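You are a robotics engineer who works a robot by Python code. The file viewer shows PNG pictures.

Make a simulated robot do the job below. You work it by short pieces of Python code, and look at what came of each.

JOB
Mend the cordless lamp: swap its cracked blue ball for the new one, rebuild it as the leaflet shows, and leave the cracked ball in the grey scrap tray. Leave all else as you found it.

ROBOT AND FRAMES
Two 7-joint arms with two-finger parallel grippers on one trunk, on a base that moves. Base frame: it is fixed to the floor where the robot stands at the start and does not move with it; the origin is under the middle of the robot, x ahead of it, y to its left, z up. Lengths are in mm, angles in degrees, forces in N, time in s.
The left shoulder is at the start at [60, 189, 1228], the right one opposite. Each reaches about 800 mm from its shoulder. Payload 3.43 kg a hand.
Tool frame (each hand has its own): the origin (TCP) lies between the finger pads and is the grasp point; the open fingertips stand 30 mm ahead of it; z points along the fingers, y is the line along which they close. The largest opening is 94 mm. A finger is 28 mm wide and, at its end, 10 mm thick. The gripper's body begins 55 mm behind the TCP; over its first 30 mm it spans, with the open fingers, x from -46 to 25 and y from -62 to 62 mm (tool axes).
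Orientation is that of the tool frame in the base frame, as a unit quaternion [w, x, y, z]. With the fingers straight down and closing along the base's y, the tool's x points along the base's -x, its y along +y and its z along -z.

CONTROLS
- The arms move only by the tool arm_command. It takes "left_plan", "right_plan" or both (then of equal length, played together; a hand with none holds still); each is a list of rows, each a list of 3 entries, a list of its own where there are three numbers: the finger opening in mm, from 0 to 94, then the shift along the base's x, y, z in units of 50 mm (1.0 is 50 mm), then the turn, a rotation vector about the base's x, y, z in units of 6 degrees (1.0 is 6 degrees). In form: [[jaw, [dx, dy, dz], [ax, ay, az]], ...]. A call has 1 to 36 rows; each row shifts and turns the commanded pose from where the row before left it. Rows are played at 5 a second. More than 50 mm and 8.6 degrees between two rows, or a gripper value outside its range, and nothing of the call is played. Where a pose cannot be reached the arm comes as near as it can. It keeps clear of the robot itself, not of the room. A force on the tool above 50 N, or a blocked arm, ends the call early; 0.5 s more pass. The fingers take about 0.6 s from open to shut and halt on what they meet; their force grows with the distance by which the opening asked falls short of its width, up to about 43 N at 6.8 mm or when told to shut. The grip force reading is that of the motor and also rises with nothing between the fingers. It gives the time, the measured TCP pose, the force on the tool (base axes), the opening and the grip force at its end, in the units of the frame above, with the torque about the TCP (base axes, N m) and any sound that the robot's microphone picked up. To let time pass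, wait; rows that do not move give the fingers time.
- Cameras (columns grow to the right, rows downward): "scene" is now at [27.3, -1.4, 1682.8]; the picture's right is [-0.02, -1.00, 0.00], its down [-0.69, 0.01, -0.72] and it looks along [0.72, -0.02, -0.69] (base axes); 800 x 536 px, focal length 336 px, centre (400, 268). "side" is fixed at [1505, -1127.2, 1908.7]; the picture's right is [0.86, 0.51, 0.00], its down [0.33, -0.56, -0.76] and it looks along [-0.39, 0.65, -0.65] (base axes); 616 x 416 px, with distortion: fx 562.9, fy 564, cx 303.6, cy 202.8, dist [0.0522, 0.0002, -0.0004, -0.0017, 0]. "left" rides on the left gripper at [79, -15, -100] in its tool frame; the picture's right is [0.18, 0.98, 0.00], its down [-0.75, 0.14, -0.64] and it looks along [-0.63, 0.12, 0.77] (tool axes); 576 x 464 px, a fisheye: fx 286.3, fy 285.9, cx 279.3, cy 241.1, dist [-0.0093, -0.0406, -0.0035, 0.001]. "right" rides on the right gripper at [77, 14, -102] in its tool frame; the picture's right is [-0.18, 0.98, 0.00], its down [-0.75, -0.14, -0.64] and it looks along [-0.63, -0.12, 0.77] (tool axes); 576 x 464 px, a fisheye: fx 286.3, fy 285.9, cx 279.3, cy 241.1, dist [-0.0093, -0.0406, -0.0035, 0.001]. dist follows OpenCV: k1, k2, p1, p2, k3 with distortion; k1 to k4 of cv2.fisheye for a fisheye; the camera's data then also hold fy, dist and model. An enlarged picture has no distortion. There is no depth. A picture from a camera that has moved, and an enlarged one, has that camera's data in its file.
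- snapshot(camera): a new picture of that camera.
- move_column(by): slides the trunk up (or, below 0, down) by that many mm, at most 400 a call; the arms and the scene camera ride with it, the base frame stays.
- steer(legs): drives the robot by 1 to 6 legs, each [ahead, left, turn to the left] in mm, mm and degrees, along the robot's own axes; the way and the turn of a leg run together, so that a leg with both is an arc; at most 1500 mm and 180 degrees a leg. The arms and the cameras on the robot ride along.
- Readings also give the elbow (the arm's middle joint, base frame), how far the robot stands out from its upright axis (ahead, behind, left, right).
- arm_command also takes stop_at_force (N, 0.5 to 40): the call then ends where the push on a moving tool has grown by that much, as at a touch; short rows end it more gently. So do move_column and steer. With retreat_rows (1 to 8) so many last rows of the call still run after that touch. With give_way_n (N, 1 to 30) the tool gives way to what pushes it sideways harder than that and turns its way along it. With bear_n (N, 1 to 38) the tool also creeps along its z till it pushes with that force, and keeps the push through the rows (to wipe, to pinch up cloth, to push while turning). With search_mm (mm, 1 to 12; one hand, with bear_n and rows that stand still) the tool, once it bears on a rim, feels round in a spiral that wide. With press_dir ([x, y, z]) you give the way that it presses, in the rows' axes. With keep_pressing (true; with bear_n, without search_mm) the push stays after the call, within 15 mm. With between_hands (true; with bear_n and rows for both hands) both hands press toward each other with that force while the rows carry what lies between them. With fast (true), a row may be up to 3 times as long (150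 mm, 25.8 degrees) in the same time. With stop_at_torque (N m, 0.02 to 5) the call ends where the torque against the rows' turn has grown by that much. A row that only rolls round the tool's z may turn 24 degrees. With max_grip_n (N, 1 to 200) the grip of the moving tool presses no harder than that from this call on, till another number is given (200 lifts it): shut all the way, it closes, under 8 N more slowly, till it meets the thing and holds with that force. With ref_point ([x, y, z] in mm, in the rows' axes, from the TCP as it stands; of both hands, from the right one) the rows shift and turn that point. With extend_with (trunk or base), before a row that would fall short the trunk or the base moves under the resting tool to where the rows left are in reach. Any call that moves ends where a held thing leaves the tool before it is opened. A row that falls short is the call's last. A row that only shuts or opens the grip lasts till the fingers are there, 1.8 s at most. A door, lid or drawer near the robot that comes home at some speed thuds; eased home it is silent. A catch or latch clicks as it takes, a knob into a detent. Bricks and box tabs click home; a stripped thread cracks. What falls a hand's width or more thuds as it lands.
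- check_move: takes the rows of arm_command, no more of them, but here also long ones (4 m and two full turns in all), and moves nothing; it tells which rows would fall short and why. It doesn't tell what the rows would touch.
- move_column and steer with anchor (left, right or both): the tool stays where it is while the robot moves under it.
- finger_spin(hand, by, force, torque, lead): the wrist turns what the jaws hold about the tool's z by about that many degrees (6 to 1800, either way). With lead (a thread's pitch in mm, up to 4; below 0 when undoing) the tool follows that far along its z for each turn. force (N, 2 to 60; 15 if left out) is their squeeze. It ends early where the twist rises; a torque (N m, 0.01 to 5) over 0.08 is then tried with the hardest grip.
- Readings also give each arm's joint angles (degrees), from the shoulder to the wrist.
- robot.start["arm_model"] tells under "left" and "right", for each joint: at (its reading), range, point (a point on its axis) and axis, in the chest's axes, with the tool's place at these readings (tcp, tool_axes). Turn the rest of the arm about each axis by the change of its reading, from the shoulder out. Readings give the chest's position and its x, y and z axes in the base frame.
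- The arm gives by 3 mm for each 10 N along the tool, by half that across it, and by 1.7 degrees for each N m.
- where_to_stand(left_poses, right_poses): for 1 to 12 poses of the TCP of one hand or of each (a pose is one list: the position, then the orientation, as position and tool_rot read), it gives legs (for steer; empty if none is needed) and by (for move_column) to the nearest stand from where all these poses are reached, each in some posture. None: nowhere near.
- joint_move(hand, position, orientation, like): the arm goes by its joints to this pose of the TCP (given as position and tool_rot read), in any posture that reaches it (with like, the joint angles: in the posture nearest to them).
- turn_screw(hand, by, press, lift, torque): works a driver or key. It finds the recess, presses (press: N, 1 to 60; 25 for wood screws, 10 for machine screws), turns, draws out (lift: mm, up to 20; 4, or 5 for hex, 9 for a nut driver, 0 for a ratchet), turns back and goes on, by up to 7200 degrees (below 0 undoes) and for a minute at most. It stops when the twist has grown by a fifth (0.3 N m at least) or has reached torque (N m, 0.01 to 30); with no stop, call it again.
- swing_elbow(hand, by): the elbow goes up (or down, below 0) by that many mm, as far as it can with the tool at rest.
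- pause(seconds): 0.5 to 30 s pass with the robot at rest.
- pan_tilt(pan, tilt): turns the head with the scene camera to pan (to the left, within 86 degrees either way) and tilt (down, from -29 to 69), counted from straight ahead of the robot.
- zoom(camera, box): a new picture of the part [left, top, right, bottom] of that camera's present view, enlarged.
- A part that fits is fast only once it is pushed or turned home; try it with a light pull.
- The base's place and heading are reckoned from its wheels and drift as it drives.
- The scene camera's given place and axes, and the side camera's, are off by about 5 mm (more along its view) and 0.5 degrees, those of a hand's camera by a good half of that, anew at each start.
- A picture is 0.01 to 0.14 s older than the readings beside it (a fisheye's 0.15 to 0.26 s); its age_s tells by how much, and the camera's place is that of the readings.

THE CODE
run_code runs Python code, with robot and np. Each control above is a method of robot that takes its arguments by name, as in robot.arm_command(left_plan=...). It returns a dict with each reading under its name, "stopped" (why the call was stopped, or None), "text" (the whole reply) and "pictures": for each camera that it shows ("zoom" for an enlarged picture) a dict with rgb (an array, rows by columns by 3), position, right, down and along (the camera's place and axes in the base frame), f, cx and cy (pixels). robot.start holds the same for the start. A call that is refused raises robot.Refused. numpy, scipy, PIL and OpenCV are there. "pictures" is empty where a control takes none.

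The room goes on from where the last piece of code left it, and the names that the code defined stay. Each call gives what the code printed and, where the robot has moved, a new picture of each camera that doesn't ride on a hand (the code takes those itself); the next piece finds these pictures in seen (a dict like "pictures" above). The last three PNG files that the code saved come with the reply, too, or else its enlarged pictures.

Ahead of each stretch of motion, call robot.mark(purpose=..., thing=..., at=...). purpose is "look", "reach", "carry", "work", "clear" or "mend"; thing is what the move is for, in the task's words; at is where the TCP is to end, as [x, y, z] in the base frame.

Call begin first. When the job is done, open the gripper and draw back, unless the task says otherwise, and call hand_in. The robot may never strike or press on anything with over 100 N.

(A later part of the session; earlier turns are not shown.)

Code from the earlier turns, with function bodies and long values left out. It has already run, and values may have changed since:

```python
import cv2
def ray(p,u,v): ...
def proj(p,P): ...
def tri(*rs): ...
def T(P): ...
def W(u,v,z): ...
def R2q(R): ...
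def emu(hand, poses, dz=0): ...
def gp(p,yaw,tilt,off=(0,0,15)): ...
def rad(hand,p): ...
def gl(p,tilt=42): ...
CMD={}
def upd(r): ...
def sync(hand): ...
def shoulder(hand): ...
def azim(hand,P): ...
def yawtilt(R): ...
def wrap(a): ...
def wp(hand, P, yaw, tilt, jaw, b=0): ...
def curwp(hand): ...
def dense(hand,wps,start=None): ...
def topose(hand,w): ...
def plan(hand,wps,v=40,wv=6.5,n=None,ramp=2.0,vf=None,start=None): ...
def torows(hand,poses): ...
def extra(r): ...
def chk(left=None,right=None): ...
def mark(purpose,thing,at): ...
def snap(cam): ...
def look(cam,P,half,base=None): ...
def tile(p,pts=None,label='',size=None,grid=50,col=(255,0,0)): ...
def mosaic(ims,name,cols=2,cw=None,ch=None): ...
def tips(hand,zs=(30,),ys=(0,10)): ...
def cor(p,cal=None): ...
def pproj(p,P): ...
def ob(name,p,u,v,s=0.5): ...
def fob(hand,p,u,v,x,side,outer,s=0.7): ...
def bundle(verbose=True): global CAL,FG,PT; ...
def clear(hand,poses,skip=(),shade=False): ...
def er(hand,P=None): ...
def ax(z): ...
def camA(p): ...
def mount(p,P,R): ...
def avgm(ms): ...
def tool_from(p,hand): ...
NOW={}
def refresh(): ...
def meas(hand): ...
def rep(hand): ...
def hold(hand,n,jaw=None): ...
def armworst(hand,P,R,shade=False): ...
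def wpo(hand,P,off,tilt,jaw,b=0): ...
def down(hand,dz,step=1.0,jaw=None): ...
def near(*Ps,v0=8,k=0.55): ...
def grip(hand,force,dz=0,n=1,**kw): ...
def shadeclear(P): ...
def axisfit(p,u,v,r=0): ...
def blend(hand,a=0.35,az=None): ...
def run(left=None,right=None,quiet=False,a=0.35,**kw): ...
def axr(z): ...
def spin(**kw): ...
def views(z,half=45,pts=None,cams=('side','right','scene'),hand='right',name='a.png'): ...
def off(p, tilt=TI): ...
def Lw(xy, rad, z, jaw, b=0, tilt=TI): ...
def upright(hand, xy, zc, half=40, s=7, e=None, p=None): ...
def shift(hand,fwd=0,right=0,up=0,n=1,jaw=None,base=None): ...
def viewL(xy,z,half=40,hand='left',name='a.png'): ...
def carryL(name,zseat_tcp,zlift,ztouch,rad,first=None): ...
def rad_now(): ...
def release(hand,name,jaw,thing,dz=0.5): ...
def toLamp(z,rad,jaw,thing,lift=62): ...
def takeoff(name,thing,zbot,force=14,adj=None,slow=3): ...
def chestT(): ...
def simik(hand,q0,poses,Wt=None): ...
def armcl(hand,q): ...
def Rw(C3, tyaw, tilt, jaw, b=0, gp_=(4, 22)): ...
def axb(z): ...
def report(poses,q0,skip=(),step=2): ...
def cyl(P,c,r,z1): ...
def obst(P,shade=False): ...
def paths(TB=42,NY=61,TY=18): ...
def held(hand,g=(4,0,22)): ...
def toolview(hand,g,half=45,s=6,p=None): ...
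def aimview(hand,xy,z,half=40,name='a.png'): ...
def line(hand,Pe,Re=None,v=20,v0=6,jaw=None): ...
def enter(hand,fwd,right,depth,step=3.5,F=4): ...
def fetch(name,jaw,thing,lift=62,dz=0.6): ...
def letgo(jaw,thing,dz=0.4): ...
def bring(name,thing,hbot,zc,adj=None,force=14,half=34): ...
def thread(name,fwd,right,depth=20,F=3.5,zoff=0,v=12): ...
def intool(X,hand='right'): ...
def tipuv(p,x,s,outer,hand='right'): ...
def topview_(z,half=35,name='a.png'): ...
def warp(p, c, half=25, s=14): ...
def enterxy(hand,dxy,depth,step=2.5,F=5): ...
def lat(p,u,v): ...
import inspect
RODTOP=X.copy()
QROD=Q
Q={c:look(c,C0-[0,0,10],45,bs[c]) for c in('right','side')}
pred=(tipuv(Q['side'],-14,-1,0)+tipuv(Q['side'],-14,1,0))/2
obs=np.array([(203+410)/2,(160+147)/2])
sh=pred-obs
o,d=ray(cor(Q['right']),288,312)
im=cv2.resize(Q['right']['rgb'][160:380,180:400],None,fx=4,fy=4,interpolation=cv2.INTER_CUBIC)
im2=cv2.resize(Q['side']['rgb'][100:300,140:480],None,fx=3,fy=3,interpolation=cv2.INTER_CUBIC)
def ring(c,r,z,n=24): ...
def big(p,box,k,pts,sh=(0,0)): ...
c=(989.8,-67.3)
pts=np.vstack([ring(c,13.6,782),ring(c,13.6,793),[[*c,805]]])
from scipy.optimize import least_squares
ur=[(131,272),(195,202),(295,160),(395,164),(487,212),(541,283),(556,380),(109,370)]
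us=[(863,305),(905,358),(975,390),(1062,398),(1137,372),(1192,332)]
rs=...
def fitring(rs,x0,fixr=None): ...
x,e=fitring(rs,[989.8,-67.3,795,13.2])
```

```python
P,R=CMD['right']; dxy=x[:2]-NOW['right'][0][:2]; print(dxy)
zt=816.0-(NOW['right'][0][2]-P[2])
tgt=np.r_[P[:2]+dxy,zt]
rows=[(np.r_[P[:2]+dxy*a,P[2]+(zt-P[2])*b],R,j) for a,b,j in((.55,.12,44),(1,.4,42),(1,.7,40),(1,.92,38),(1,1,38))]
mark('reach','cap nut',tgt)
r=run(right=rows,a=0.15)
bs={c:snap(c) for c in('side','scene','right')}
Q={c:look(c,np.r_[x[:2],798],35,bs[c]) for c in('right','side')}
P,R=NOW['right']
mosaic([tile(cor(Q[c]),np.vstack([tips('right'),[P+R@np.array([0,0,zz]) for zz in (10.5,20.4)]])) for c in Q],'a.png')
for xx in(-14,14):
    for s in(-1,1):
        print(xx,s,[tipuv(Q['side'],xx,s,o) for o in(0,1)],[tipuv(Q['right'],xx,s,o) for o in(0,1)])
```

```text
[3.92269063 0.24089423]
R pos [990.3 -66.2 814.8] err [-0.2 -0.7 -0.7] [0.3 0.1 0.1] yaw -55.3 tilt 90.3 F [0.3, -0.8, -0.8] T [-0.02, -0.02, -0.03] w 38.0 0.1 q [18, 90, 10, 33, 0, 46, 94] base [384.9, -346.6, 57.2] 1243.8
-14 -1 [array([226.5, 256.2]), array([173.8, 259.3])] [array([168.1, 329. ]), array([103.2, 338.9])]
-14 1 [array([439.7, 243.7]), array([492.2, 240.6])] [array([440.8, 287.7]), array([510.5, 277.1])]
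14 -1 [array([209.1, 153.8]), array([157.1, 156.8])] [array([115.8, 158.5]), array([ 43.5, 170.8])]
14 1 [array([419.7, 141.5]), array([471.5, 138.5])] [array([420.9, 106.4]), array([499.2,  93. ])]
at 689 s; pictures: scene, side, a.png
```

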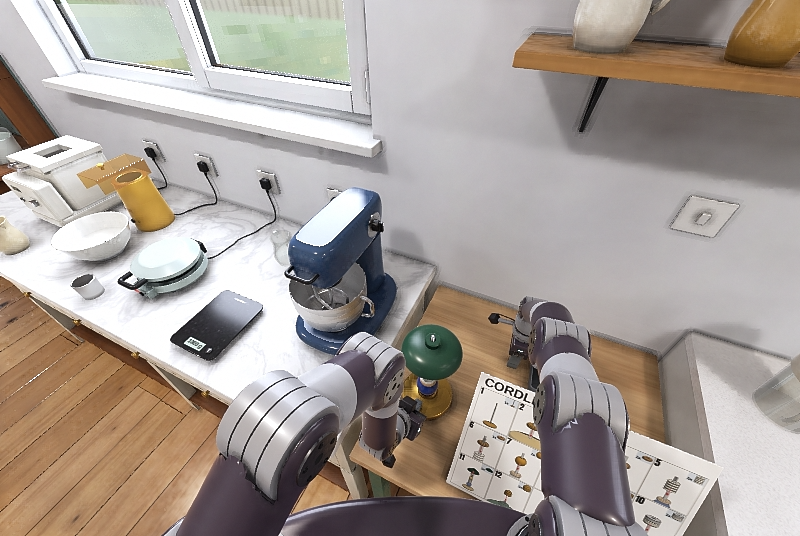

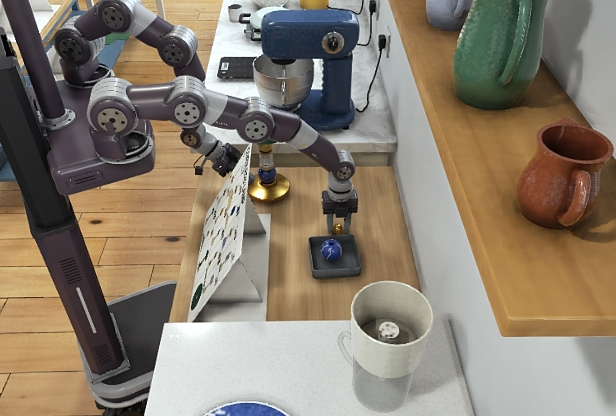

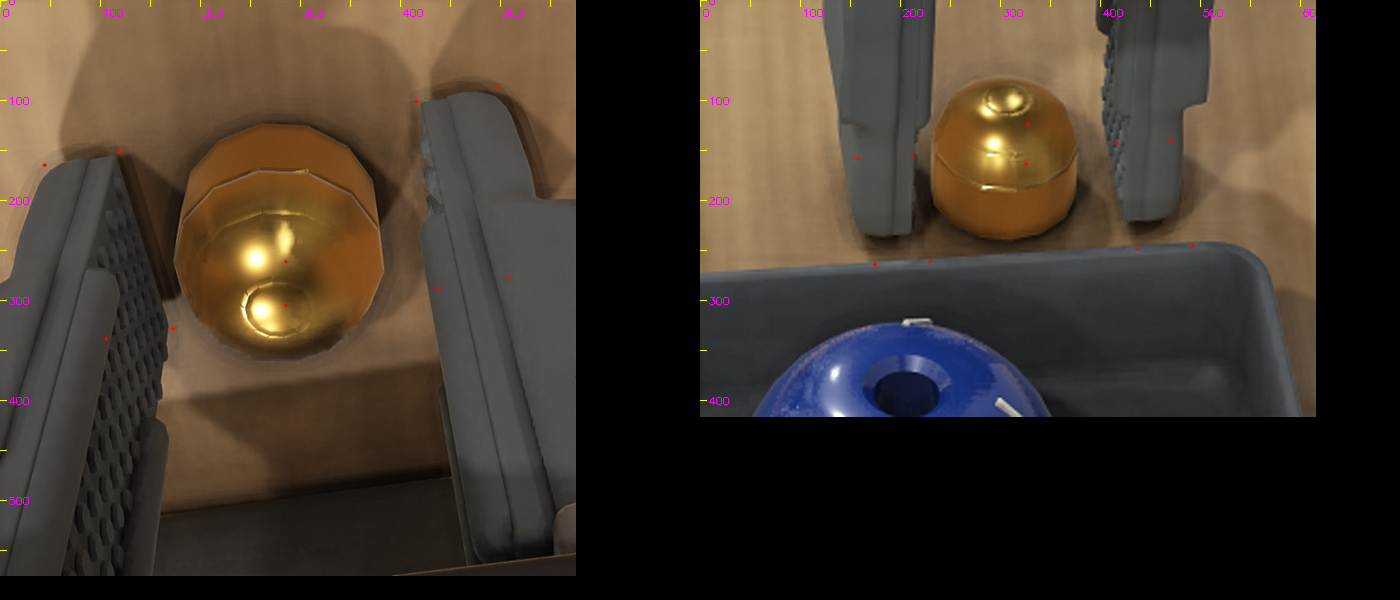

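```python
sh=np.array([15.1,22.])
ur=[(182,222),(213,188),(258,171),(305,172),(349,193),(379,229),(384,272),(174,262)]
rs=[ray(cor(Q['right']),u,v) for u,v in ur]
print(fitring(rs,[989.8,-67.3,795,13.2],13.26))
us=[(235,152),(252,175),(283,187),(317,190),(348,180),(370,163)]
rs+=[ray(cor(Q['side']),u+sh[0],v+sh[1]) for u,v in us]
x,e=fitring(rs,[989.8,-67.3,795,13.2]); print(x,e,intool(x[:3]))
X,e=tri(ray(cor(Q['right']),277,308),ray(cor(Q['side']),307+sh[0],100+sh[1])); print(X,e,intool(X))
```

```text
(array([989.3 , -66.06, 796.2 ,  13.2 ]), array([ 0.08,  0.07, -0.03, -0.01, -0.1 ,  0.07,  0.01, -0.09]))
[989.45 -66.71 795.08  13.35] [-0.01  0.01 -0.05  0.02 -0.02  0.21  0.17 -0.18 -0.08  0.37 -0.    0.1
 -0.34 -0.2 ] [-0.1 -1.  19.8]
[989.4 -66.7 804.8] [0.1, 0.1] [ 0. -1. 10.]
at 689 s; pictures: none, as the robot has not moved
```

```python
mark('reach','cap nut',NOW['right'][0])
r=run(right=hold('right',1,jaw=0),max_grip_n=18,a=0.15)
bs={c:snap(c) for c in('side','scene','right')}
Q={c:look(c,np.r_[x[:2],798],35,bs[c]) for c in('right','side')}
P,R=NOW['right']
mosaic([tile(cor(Q[c]),np.vstack([tips('right'),[P+R@np.array([0,0,zz]) for zz in (10.5,20.4)]])) for c in Q],'a.png')
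P0=CMD['right'][0].copy(); H=np.r_[RODTOP[:2],1106]
wps=[wpo('right',P0+[0,0,110],-95,90,0,40),wpo('right',W(335,-235,1112),-98,90,0,60),wpo('right',H+[0,0,26],-99.7,90,0,18),wpo('right',H,-99.7,90,0)]
pl=plan('right',wps,vf=near(P0,H))
print(len(pl),chk(right=pl)); print(clear('right',[(a,b,27) for a,b,_ in pl],skip=('capnut',),shade=True))
print([T(p[0]).round().tolist() for p in pl])
```

```text
R pos [991.1 -66.3 814.6] err [ 0.8 -0.7 -0.8] [ 0.1 -0.   0.2] yaw -55.1 tilt 90.1 F [-0.2, -0.7, -0.5] T [-0.01, 0.01, 0.0] w 26.3 15.3 q [18, 90, 10, 33, 0, 46, 94] base [384.9, -346.6, 57.2] 1243.7
18 every row is in reach
[(6.9, 'table'), (18.1, 'table'), (29.2, 'tray'), (49.4, 'tray'), (84.2, 'tray'), (119.8, 'tray'), (119.9, 'shade'), (107.0, 'shade'), (103.4, 'shade'), (84.1, 'shade'), (63.2, 'shade'), (49.1, 'shade'), (49.5, 'shade'), (38.8, 'rod'), (34.1, 'rod'), (25.6, 'rod'), (16.5, 'rod'), (13.9, 'rod')]
[[433.0, -318.0, 819.0], [433.0, -318.0, 830.0], [433.0, -318.0, 851.0], [433.0, -318.0, 884.0], [429.0, -315.0, 922.0], [417.0, -305.0, 956.0], [400.0, -291.0, 988.0], [384.0, -277.0, 1019.0], [367.0, -263.0, 1050.0], [350.0, -248.0, 1080.0], [329.0, -227.0, 1104.0], [304.0, -201.0, 1117.0], [278.0, -174.0, 1122.0], [254.0, -147.0, 1127.0], [237.0, -128.0, 1130.0], [228.0, -118.0, 1120.0], [227.0, -118.0, 1109.0], [227.0, -118.0, 1106.0]]
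at 690 s; pictures: scene, side, a.png
```

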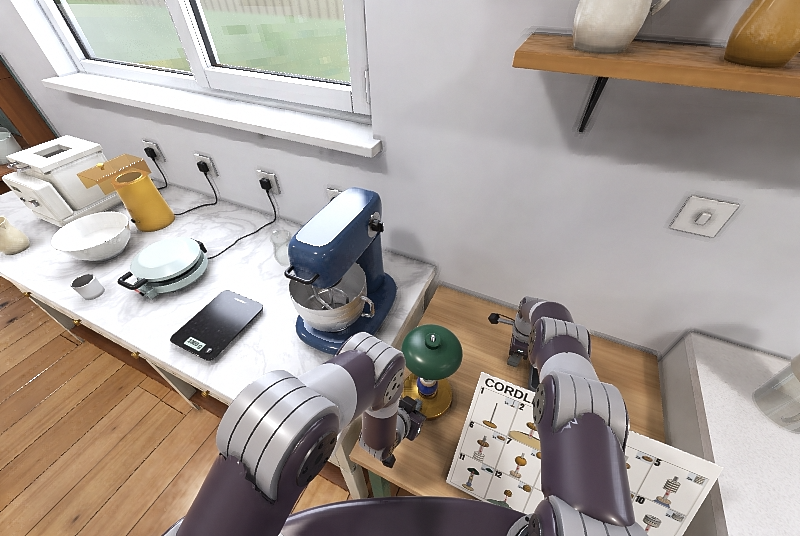

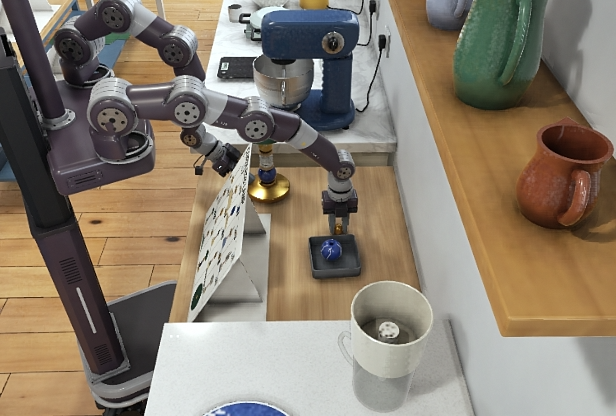

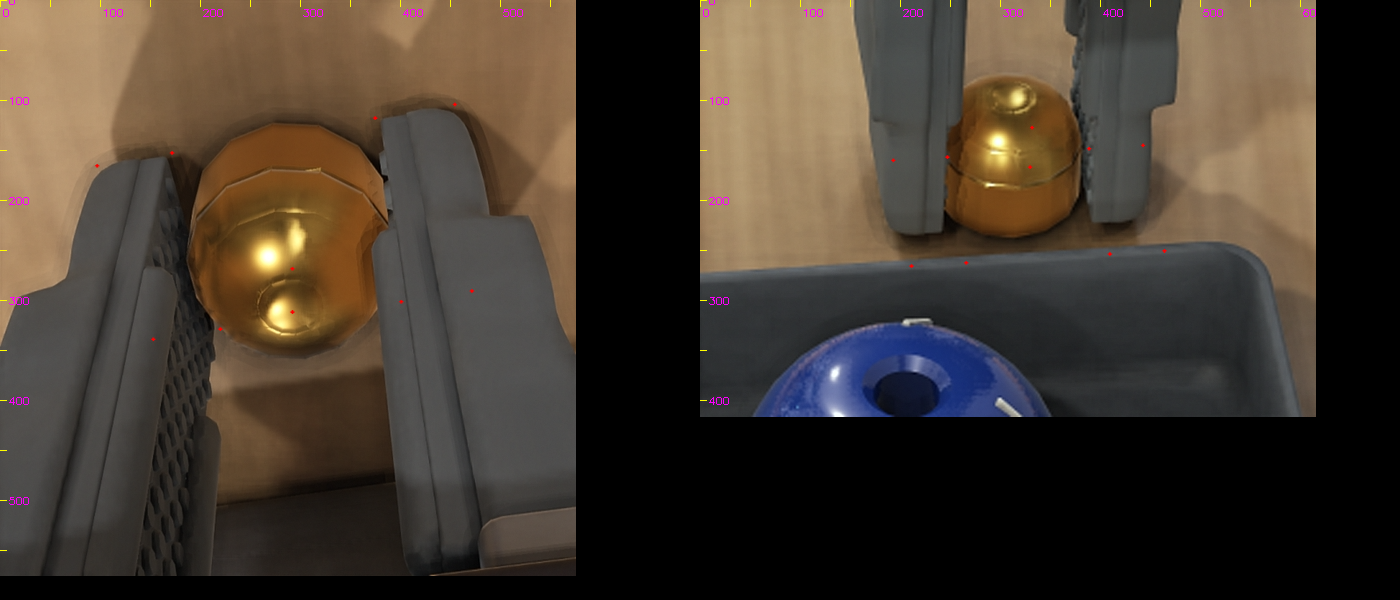

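```python
print([ (j['range']) for j in robot.start['arm_model']['right']['joints']] if 'joints' in robot.start['arm_model']['right'] else robot.start['arm_model']['right'])
H=np.r_[RODTOP[:2],1105]
wps=[wpo('right',P0+[0,0,25],-93,90,0,10),wpo('right',P0+[0,0,110],-62,90,0,40),wpo('right',W(335,-235,1112),25,90,0,60),wpo('right',H+[0,0,26],80,90,0,18),wpo('right',H,85,90,0)]
pl=plan('right',wps,vf=near(P0,H),wv=8.2)
print(len(pl),chk(right=pl)); print(clear('right',[(a,b,27) for a,b,_ in pl],skip=('capnut',),shade=True))
print([T(p[0]).round().tolist()+[round(yawtilt(p[1])[0])] for p in pl])
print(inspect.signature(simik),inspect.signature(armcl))
```

```text
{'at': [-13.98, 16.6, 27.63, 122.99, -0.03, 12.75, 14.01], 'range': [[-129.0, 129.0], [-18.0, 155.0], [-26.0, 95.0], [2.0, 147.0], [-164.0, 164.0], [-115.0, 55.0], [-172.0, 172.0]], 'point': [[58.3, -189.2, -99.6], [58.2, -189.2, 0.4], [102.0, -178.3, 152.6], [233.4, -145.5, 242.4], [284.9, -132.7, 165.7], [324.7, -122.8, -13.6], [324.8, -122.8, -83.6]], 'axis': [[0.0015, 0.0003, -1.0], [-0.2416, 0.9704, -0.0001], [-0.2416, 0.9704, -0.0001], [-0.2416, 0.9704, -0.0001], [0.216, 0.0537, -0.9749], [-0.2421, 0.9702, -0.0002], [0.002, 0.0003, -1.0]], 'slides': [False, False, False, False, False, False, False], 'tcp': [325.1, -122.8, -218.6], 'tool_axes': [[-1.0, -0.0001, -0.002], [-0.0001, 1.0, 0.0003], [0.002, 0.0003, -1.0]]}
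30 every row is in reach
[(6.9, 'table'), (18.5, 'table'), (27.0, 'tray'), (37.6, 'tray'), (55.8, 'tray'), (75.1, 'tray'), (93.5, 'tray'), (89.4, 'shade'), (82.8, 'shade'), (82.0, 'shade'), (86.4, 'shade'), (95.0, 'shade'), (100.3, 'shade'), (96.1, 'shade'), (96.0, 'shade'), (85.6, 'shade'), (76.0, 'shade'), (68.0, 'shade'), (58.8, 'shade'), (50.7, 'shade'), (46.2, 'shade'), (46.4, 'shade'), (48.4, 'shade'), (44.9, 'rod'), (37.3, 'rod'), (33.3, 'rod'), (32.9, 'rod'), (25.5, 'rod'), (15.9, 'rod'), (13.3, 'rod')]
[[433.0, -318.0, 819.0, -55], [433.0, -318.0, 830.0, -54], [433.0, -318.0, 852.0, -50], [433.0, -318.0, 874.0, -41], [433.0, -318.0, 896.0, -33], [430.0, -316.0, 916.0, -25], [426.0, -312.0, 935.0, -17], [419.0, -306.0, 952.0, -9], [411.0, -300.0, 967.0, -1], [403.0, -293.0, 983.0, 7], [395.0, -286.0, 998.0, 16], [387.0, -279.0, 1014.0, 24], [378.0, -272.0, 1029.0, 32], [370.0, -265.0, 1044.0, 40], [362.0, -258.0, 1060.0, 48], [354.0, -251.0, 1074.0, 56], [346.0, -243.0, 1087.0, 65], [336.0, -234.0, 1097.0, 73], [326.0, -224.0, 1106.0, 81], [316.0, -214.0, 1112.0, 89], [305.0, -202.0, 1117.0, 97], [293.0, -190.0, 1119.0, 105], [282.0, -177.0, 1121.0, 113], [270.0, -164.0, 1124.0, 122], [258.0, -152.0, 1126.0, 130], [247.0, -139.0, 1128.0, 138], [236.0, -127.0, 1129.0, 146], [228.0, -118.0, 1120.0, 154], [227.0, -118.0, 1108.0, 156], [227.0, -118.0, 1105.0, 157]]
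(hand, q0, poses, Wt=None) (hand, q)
at 690 s; pictures: scene, side
```

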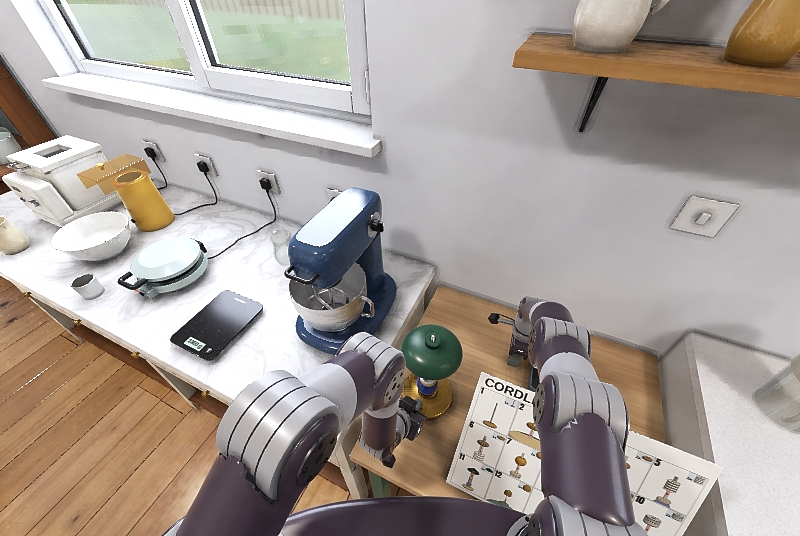

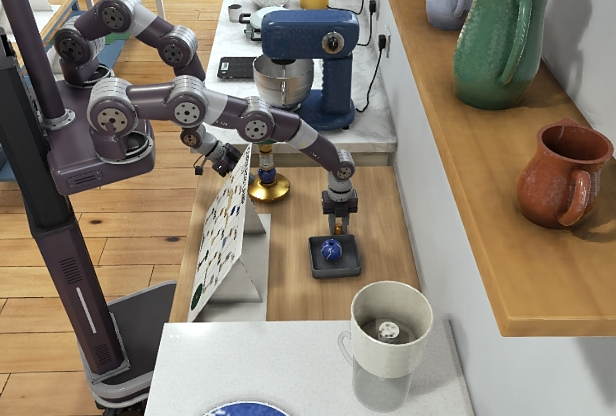

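```python
mark('carry','cap nut',[*RODTOP[:2],1092])
r=run(right=pl,a=0.15); rep('left')
bs={c:snap(c) for c in('side','scene','right')}
Q=topview_(1066,35,'a.png')
for xx in(-14,14):
    for s in(-1,1):
        print(xx,s,[tipuv(Q['side'],xx,s,o) for o in(0,1)],[tipuv(Q['right'],xx,s,o) for o in(0,1)])
```

```text
R pos [ 708.8   -4.1 1104. ] err [-0.6  0.4 -1. ] [ 0.2 -0.1 -0.2] yaw 156.8 tilt 90.0 F [0.2, 0.5, -0.3] T [-0.01, 0.02, 0.0] w 26.2 15.7 q [-14, 21, 26, 87, 0, 46, -85] base [384.9, -346.6, 57.2] 1243.6
L pos [645.9 -32.6 828.6] err [ 0.1 -1.1 -3.8] [ 0.3 -0.3 -0.1] yaw 23.2 tilt 44.5 F [-3.0, -0.9, 15.5] T [0.04, -0.04, -0.05] w 0.0 30.8 q [-34, 56, 55, 76, 0, -52, 0] base [384.9, -346.6, 57.2] 1243.6
{'right': np.float64(7.91), 'side': np.float64(5.59), 'scene': np.float64(7.25)}
-14 -1 [array([306.2,  49.4]), array([350.6,  32.6])] [array([191.8, 440.3]), array([120.2, 451.1])]
-14 1 [array([179.2,  97.6]), array([133.9, 114.8])] [array([399.9, 408.7]), array([475.5, 397.2])]
14 -1 [array([390.4, 112.3]), array([435. ,  95.1])] [array([139.6, 251.9]), array([ 59.8, 265.5])]
14 1 [array([262.7, 161.4]), array([217.1, 179. ])] [array([372.5, 212.2]), array([457.3, 197.7])]
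at 696 s; pictures: scene, side, a.png
```

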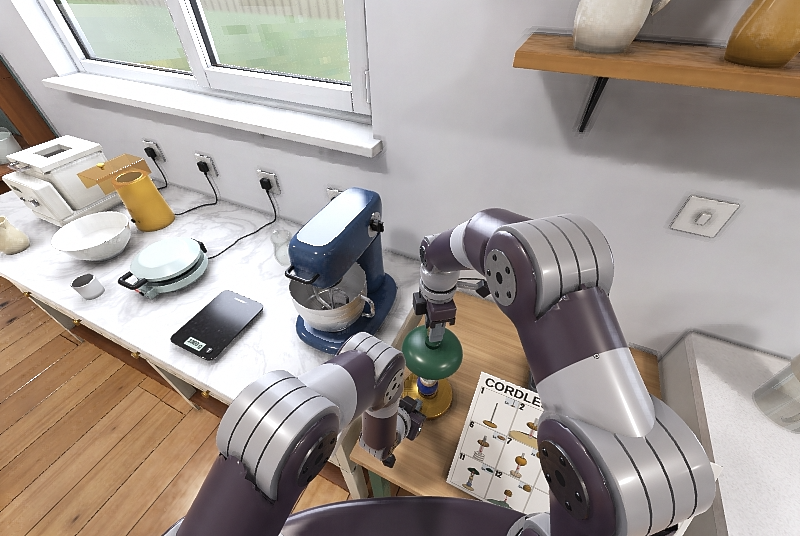

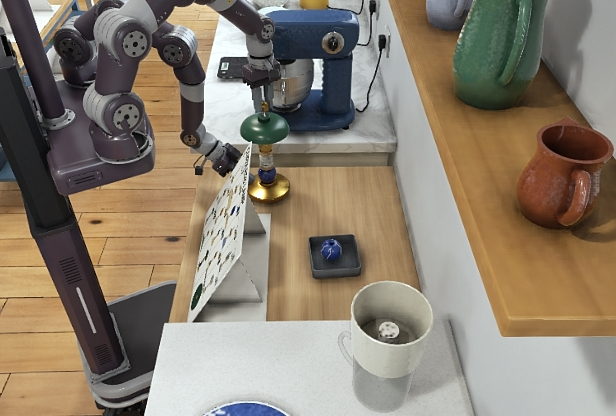

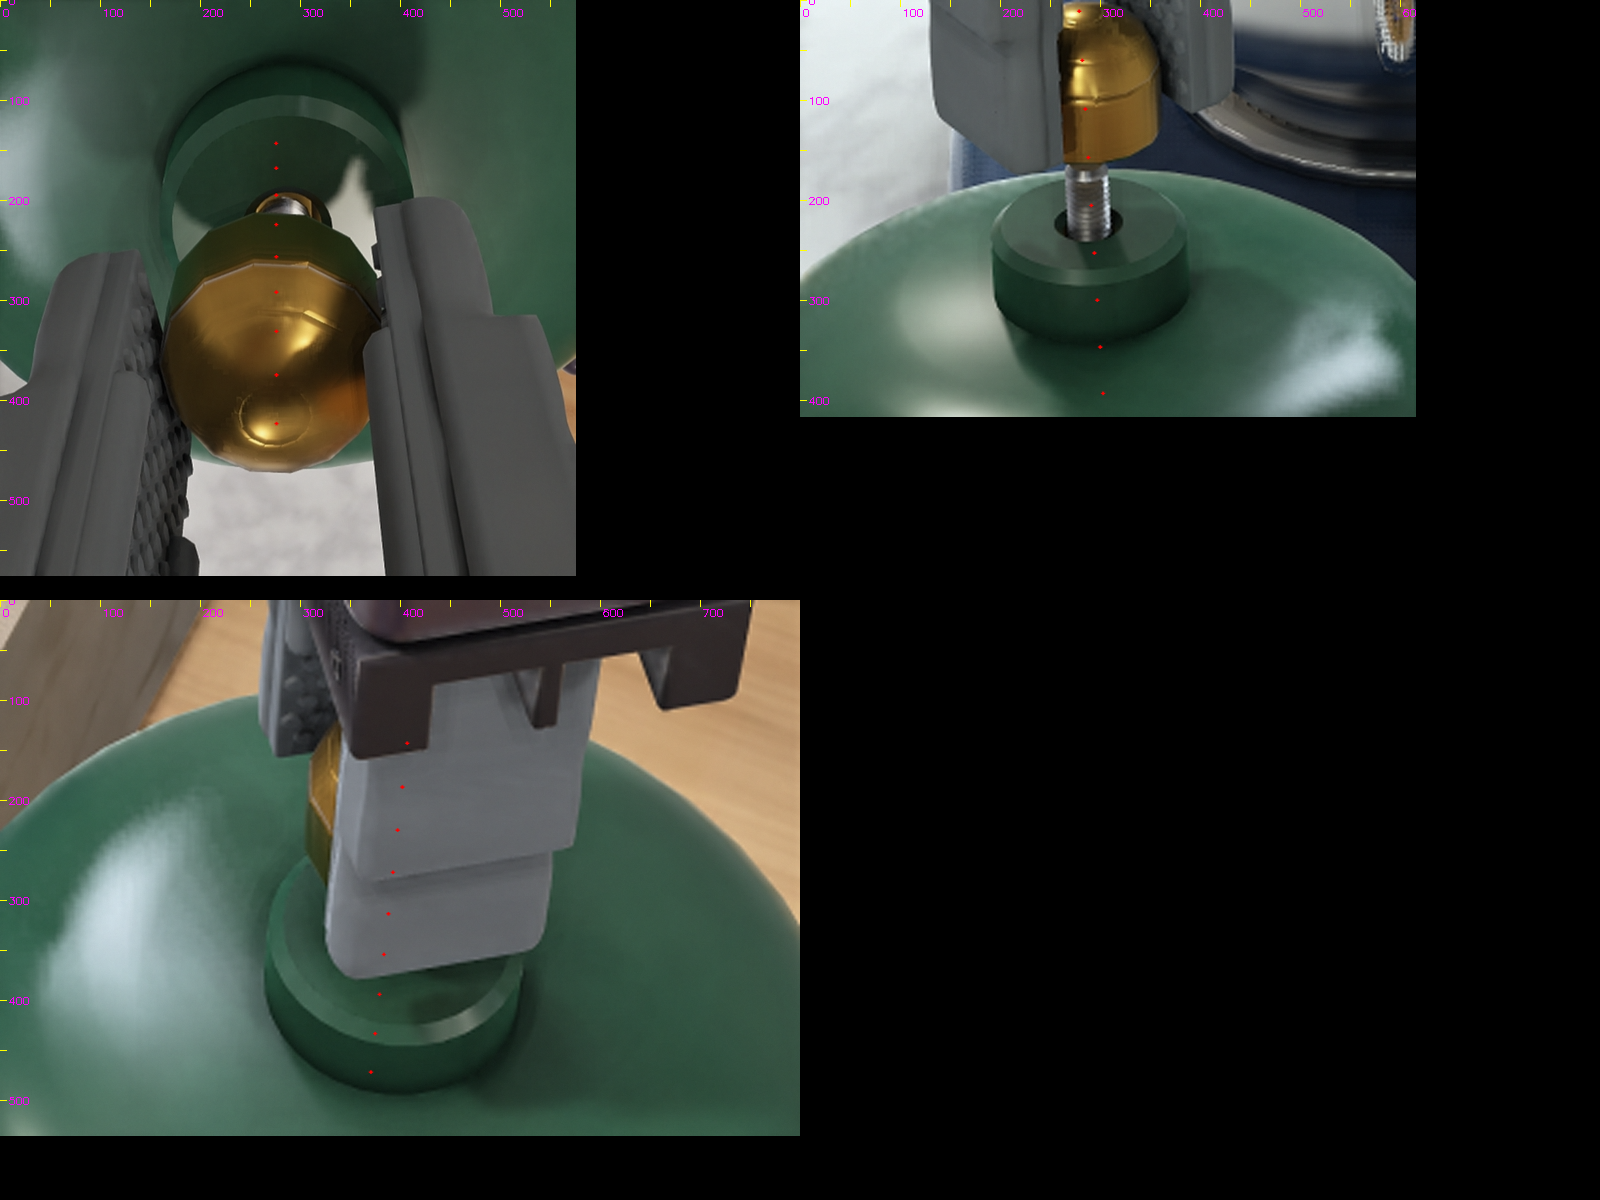

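```python
def enl(p,box,k,gain=1.0):
    im=cv2.resize(p['rgb'][box[1]:box[3],box[0]:box[2]],None,fx=k,fy=k,interpolation=cv2.INTER_CUBIC)
    im=(255*np.clip(im/255.*gain,0,1)**0.7).astype(np.uint8)
    for u in range((box[0]//20+1)*20,box[2],20):
        X=int((u+.5-box[0])*k); cv2.line(im,(X,0),(X,8),(255,255,0),1); cv2.putText(im,str(u),(X-10,20),0,0.35,(255,255,0))
    for v in range((box[1]//20+1)*20,box[3],20):
        Y=int((v+.5-box[1])*k); cv2.line(im,(0,Y),(8,Y),(255,255,0),1); cv2.putText(im,str(v),(10,Y+4),0,0.35,(255,255,0))
    return im
mosaic([enl(Q['right'],(150,50,430,350),3,1.3),enl(Q['side'],(170,0,410,300),3,1.1)],'a.png',cw=850,ch=900)
mosaic([enl(QROD['right'],(170,170,400,380),4,1.3),enl(QROD['side'],(200,90,390,260),4,1.1)],'b.png',cw=930,ch=850)
```

```text
at 696 s; pictures: a.png, b.png
```

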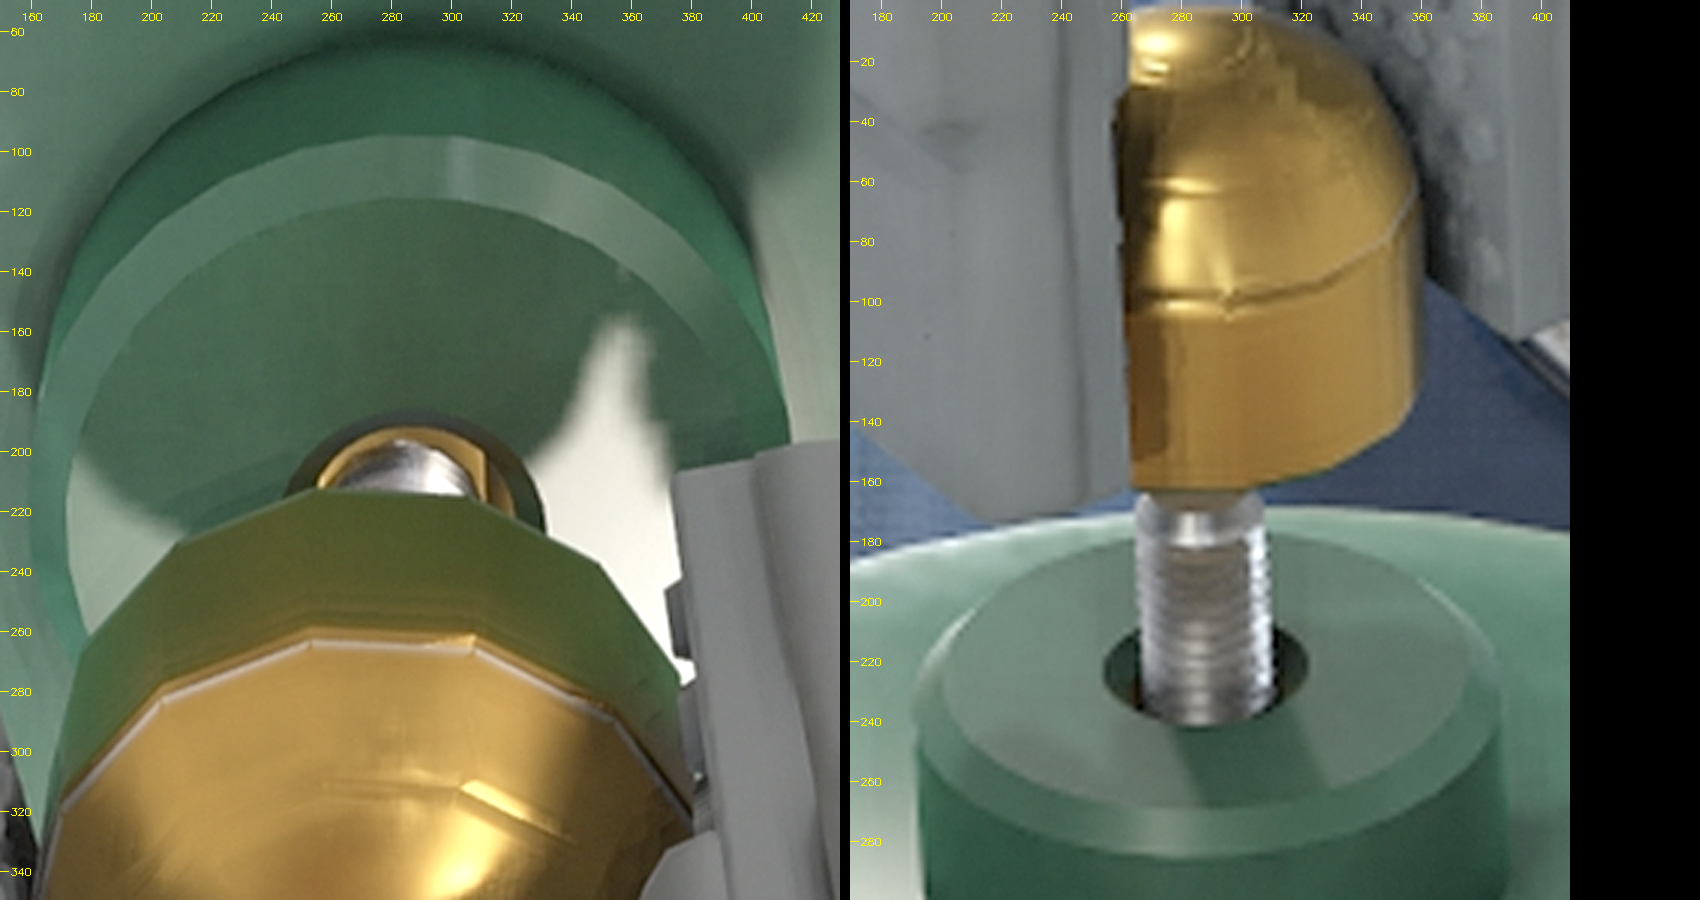

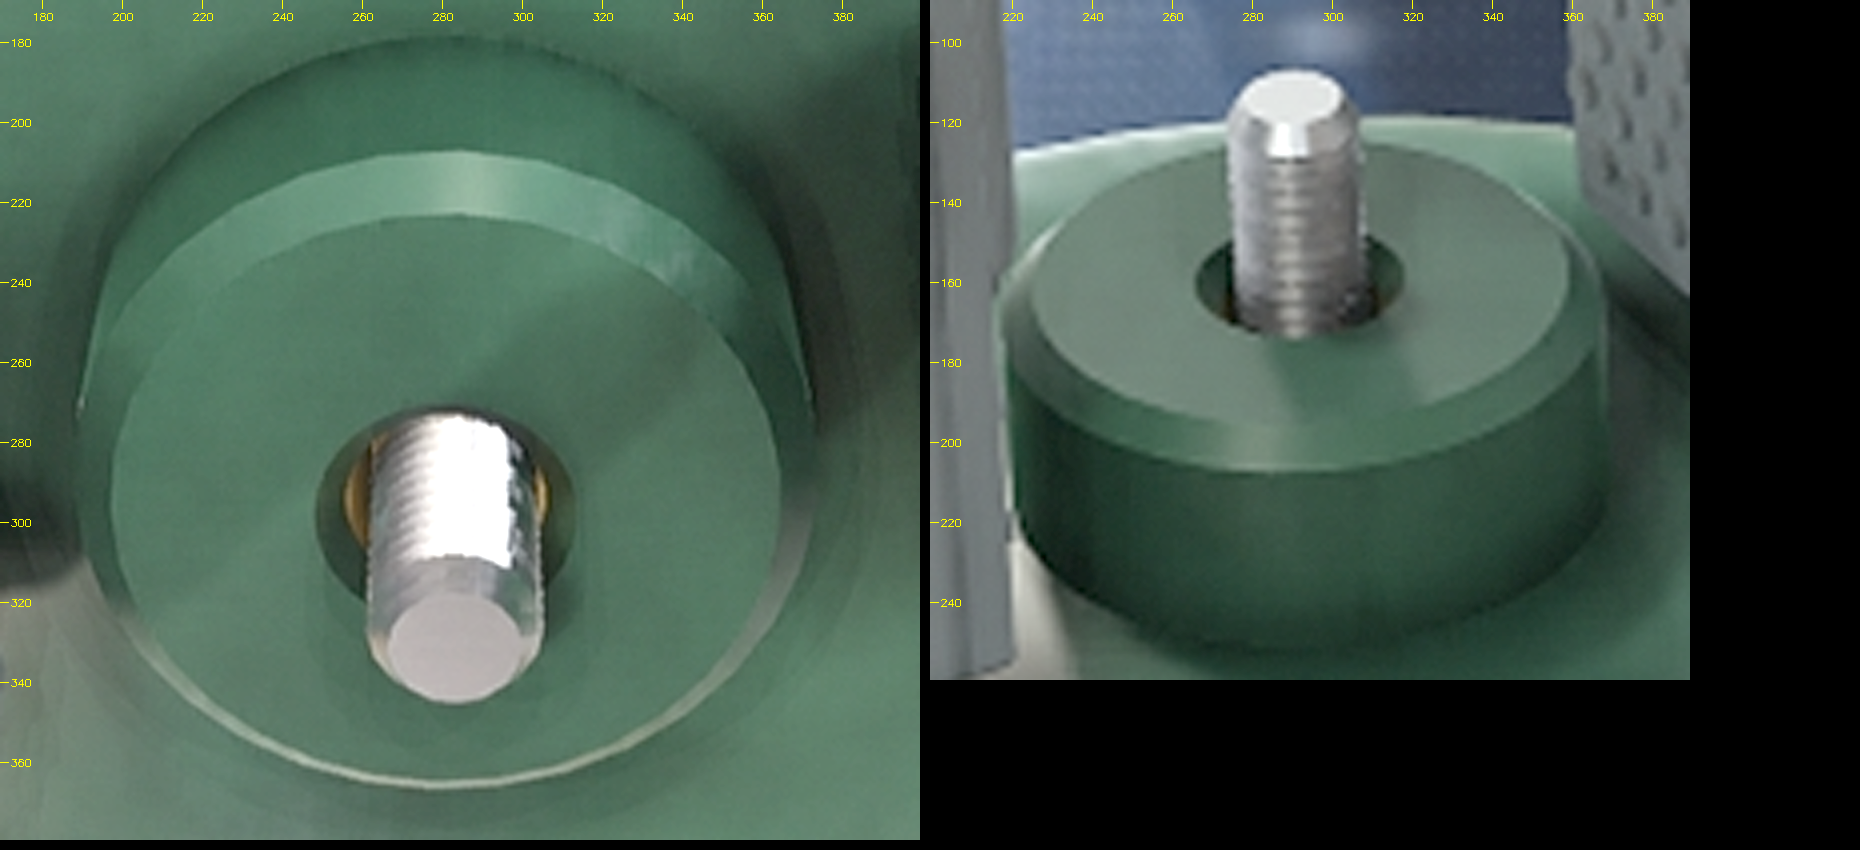

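```python
def pk(p,box,k,pts,ox=0): return [ray(cor(p),(u-ox+.5)/k-.5+box[0],(v+.5)/k-.5+box[1]) for u,v in pts]
# reference: collar top circle and rod tip
r1=pk(QROD['right'],(170,170),4,[(112,490),(162,350),(290,250),(460,214),(620,255),(735,360),(780,490),(700,690),(450,781),(200,690)])
r2=pk(QROD['side'],(200,90),4,[(1032,290),(1090,380),(1290,425),(1500,360),(1568,260),(1480,170),(1130,180)],930)
xa,e=fitring(r1+r2,[709,-5,1050,16]); print('ref collar',xa,e)
X,e=tri(pk(QROD['right'],(170,170),4,[(455,648)])[0],pk(QROD['side'],(200,90),4,[(1293,96)],930)[0]); print('rod',X,e)
r1=pk(Q['right'],(150,50),3,[(68,520),(82,430),(135,330),(235,245),(320,210),(410,198),(500,208),(600,252),(690,340)])
r2=pk(Q['side'],(170,0),3,[(943,685),(1000,765),(1200,808),(1400,750),(1468,660),(1400,575),(1060,565)],850)
xb,e=fitring(r1+r2,[709,-5,1050,16]); print('now collar',xb,e,intool(xb[:3]))
print('now collar, hand cam only',fitring(r1,[709,-5,1050,16],xa[3]))
r1=pk(Q['right'],(150,50),3,[(63,810),(162,700),(310,645),(475,650),(612,718),(692,820)])
r2=pk(Q['side'],(170,0),3,[(1140,303),(1228,303),(1320,285),(1388,243),(1415,200)],850)
xc,e=fitring(r1+r2,[709,-5,1084,13.3]); print('cap rim',xc,e,intool(xc[:3]))
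r1=pk(Q['right'],(150,50),3,[(88,640),(178,543),(318,489),(470,497),(598,563),(676,668)])
r2=pk(Q['side'],(170,0),3,[(1135,488),(1240,488),(1330,470),(1398,430),(1420,385)],850)
xd,e=fitring(r1+r2,[709,-5,1071,13.3]); print('cap bottom',xd,e,intool(xd[:3]))
rodnow=xb[:2]+X[:2]-xa[:2]; print('rod now',rodnow,'offset to move',rodnow-xd[:2],rodnow-xc[:2])
print(lat(Q['side'],286.5,165),lat(Q['side'],284,8))
```

```text
ref collar [ 710.13   -5.78 1051.76   15.68] [-0.57 -0.54 -0.44 -0.03  0.25  0.35  0.61  0.85  0.05 -0.41  0.74  0.87
  0.27 -1.1  -0.56 -0.47  0.15]
rod [ 709.6   -4.8 1063.7] [0.6, 0.6]
now collar [ 710.34   -6.83 1052.15   15.52] [ 0.06  0.11  0.15  0.15  0.15  0.13  0.1  -0.07 -0.35  0.3   0.26 -0.18
 -0.54  0.11 -0.15 -0.24] [ 2.5  2.1 51.8]
now collar, hand cam only (array([ 709.05,   -5.65, 1047.61,   16.  ]), array([ 0.04, -0.  , -0.03, -0.05, -0.01,  0.02,  0.08,  0.04, -0.07]))
cap rim [ 709.77   -4.39 1083.76   13.15] [-0.06 -0.03 -0.14 -0.    0.07  0.06 -0.14 -0.09  0.27  0.07  0.  ] [ 1.  -0.  20.2]
cap bottom [ 709.97   -4.58 1071.21   13.07] [ 0.11  0.04 -0.05 -0.05  0.02  0.06 -0.   -0.18  0.17  0.15 -0.27] [ 1.3  0.1 32.7]
rod now [709.81  -5.85] offset to move [-0.16 -1.27] [ 0.04 -1.46]
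(2.48, 1062.1, array([0.82, 0.58])) (3.65, 1094.2, array([0.82, 0.58]))
at 696 s; pictures: none, as the robot has not moved
```

```python
mark('carry','cap nut',[709.2,-5.6,1092])
r=enterxy('right',(-0.3,-1.35),15,step=1.8,F=3)
bs={c:snap(c) for c in('side','scene','right')}
Q=topview_(1062,35,'a.png')
```

```text
>> ['stopped in row 10 (right hand): the force on the tool changed by as much as was asked; the commanded pose now ']
R pos [ 706.4   -6.6 1090.1] err [-2.6 -0.8  0.3] [-0.1  0.  -0.3] yaw 156.7 tilt 90.0 F [-0.1, -0.6, -1.4] T [-0.04, -0.01, -0.02] w 26.2 15.6 q [-14, 22, 27, 87, 0, 44, -85] base [384.9, -346.7, 57.2] 1243.6
{'right': np.float64(7.98), 'side': np.float64(5.58), 'scene': np.float64(7.22)}
at 699 s; pictures: scene, side, a.png
```

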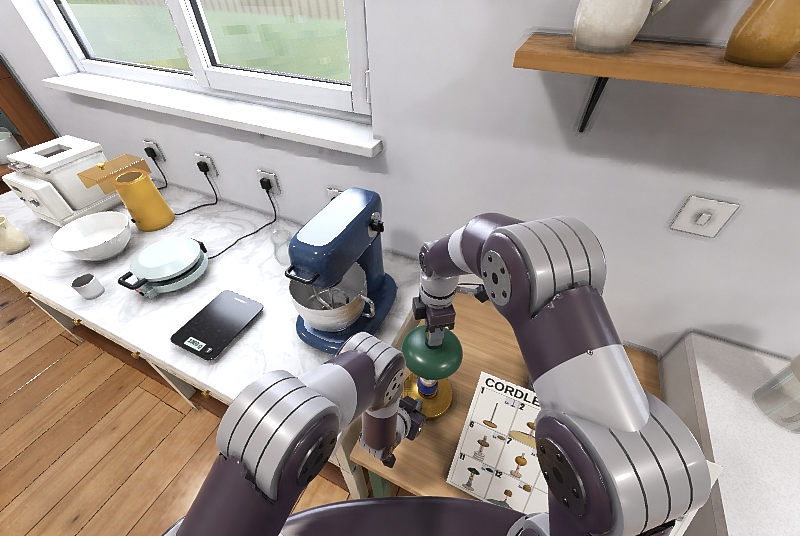

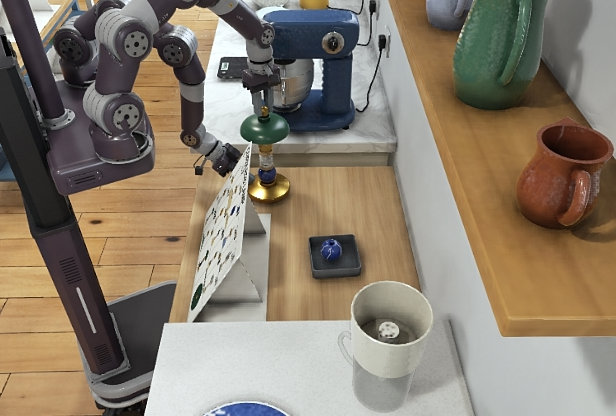

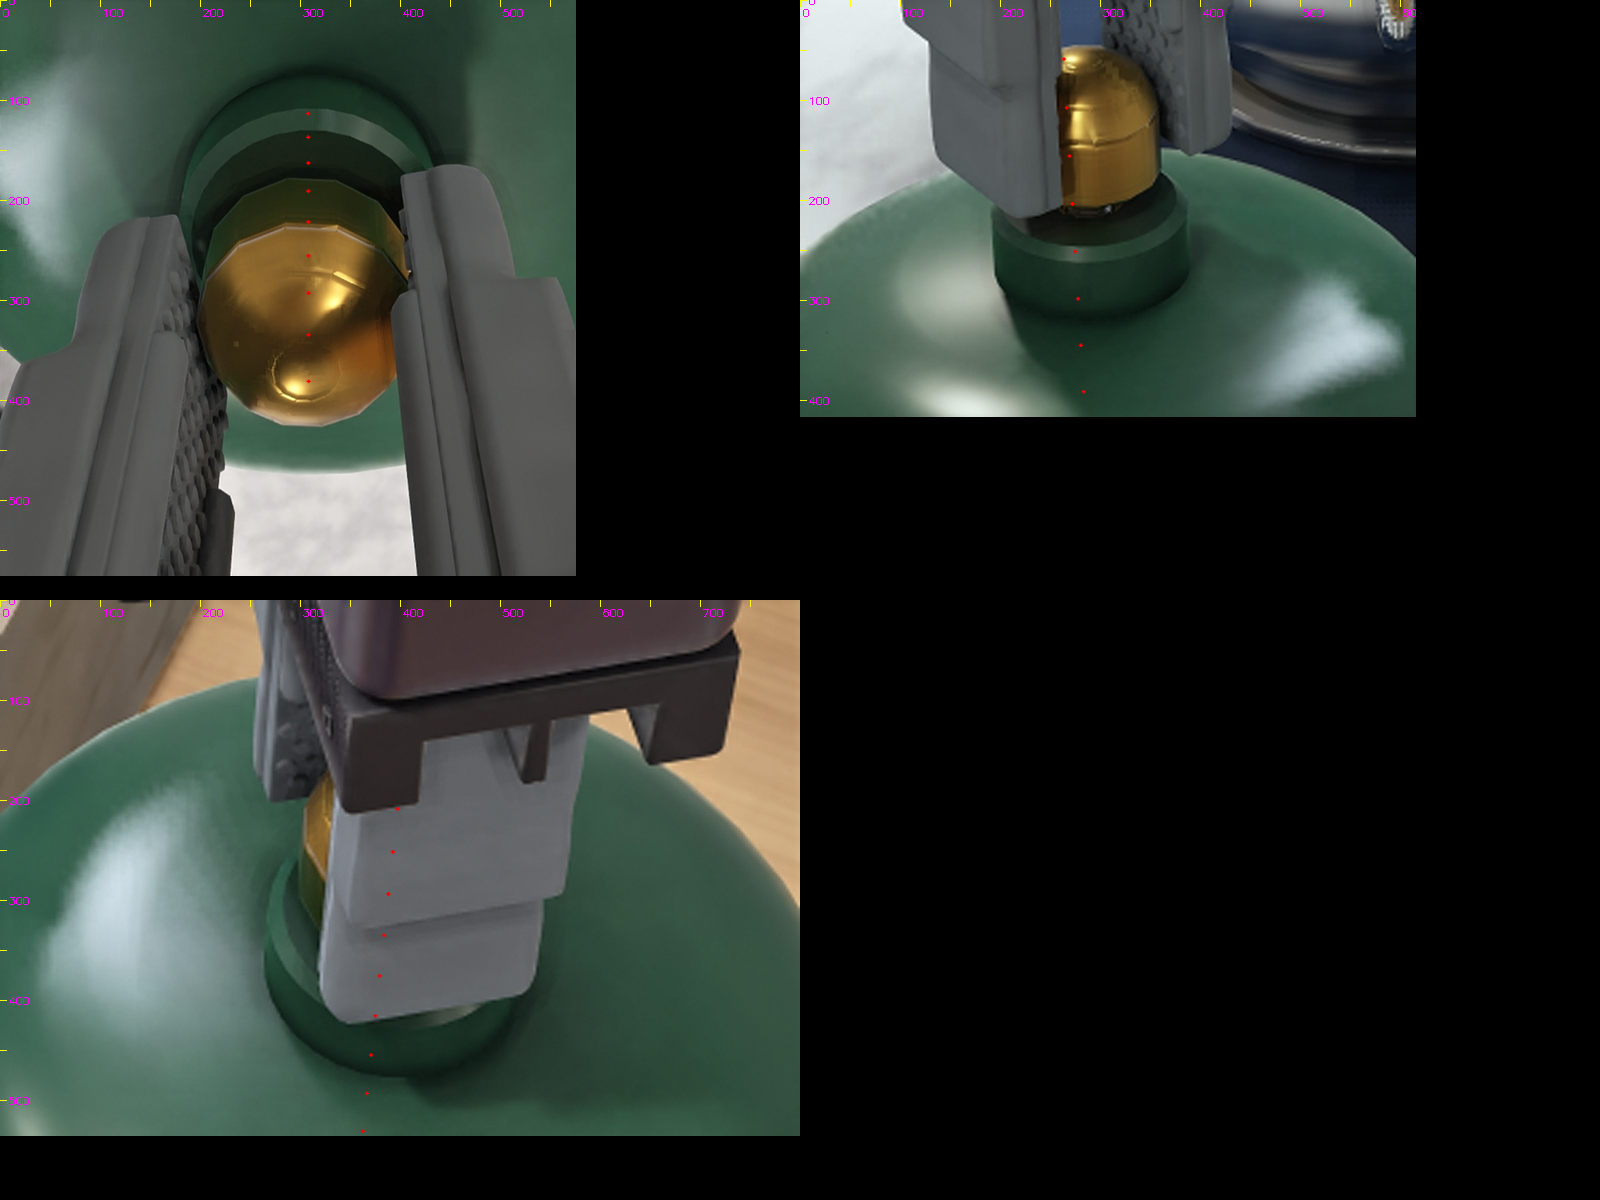

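```python
mark('work','cap nut',[709,-5.6,1085])
r=spin(by=1800,force=15,torque=0.3,lead=1.25)
bs={c:snap(c) for c in('side','scene','right')}
Q=topview_(1062,35,'a.png')
```

```text
>> ['fingers rolled: 1130.0', 'strokes: 7']
R pos [ 709.9   -5.5 1088. ] err [0. 0. 0.] [0. 0. 0.] yaw -73.8 tilt 90.5 F [0.6, -0.3, -0.2] T [-0.02, 0.06, 0.02] w 41.1 0.1 q [-14, 23, 28, 87, 1, 43, 145] base [384.9, -346.6, 57.2] 1243.6
L pos [646.1 -32.3 828.5] err [ 0.2 -0.7 -3.9] [ 0.2 -0.4 -0.2] yaw 23.2 tilt 44.4 F [-2.4, -1.0, 15.6] T [0.03, -0.14, 0.04] w 0.0 30.9 q [-34, 56, 55, 76, 0, -52, 0] base [384.9, -346.6, 57.2] 1243.6
757.1
{'right': np.float64(8.0), 'side': np.float64(5.58), 'scene': np.float64(7.22)}
at 757 s; pictures: scene, side, a.png
```

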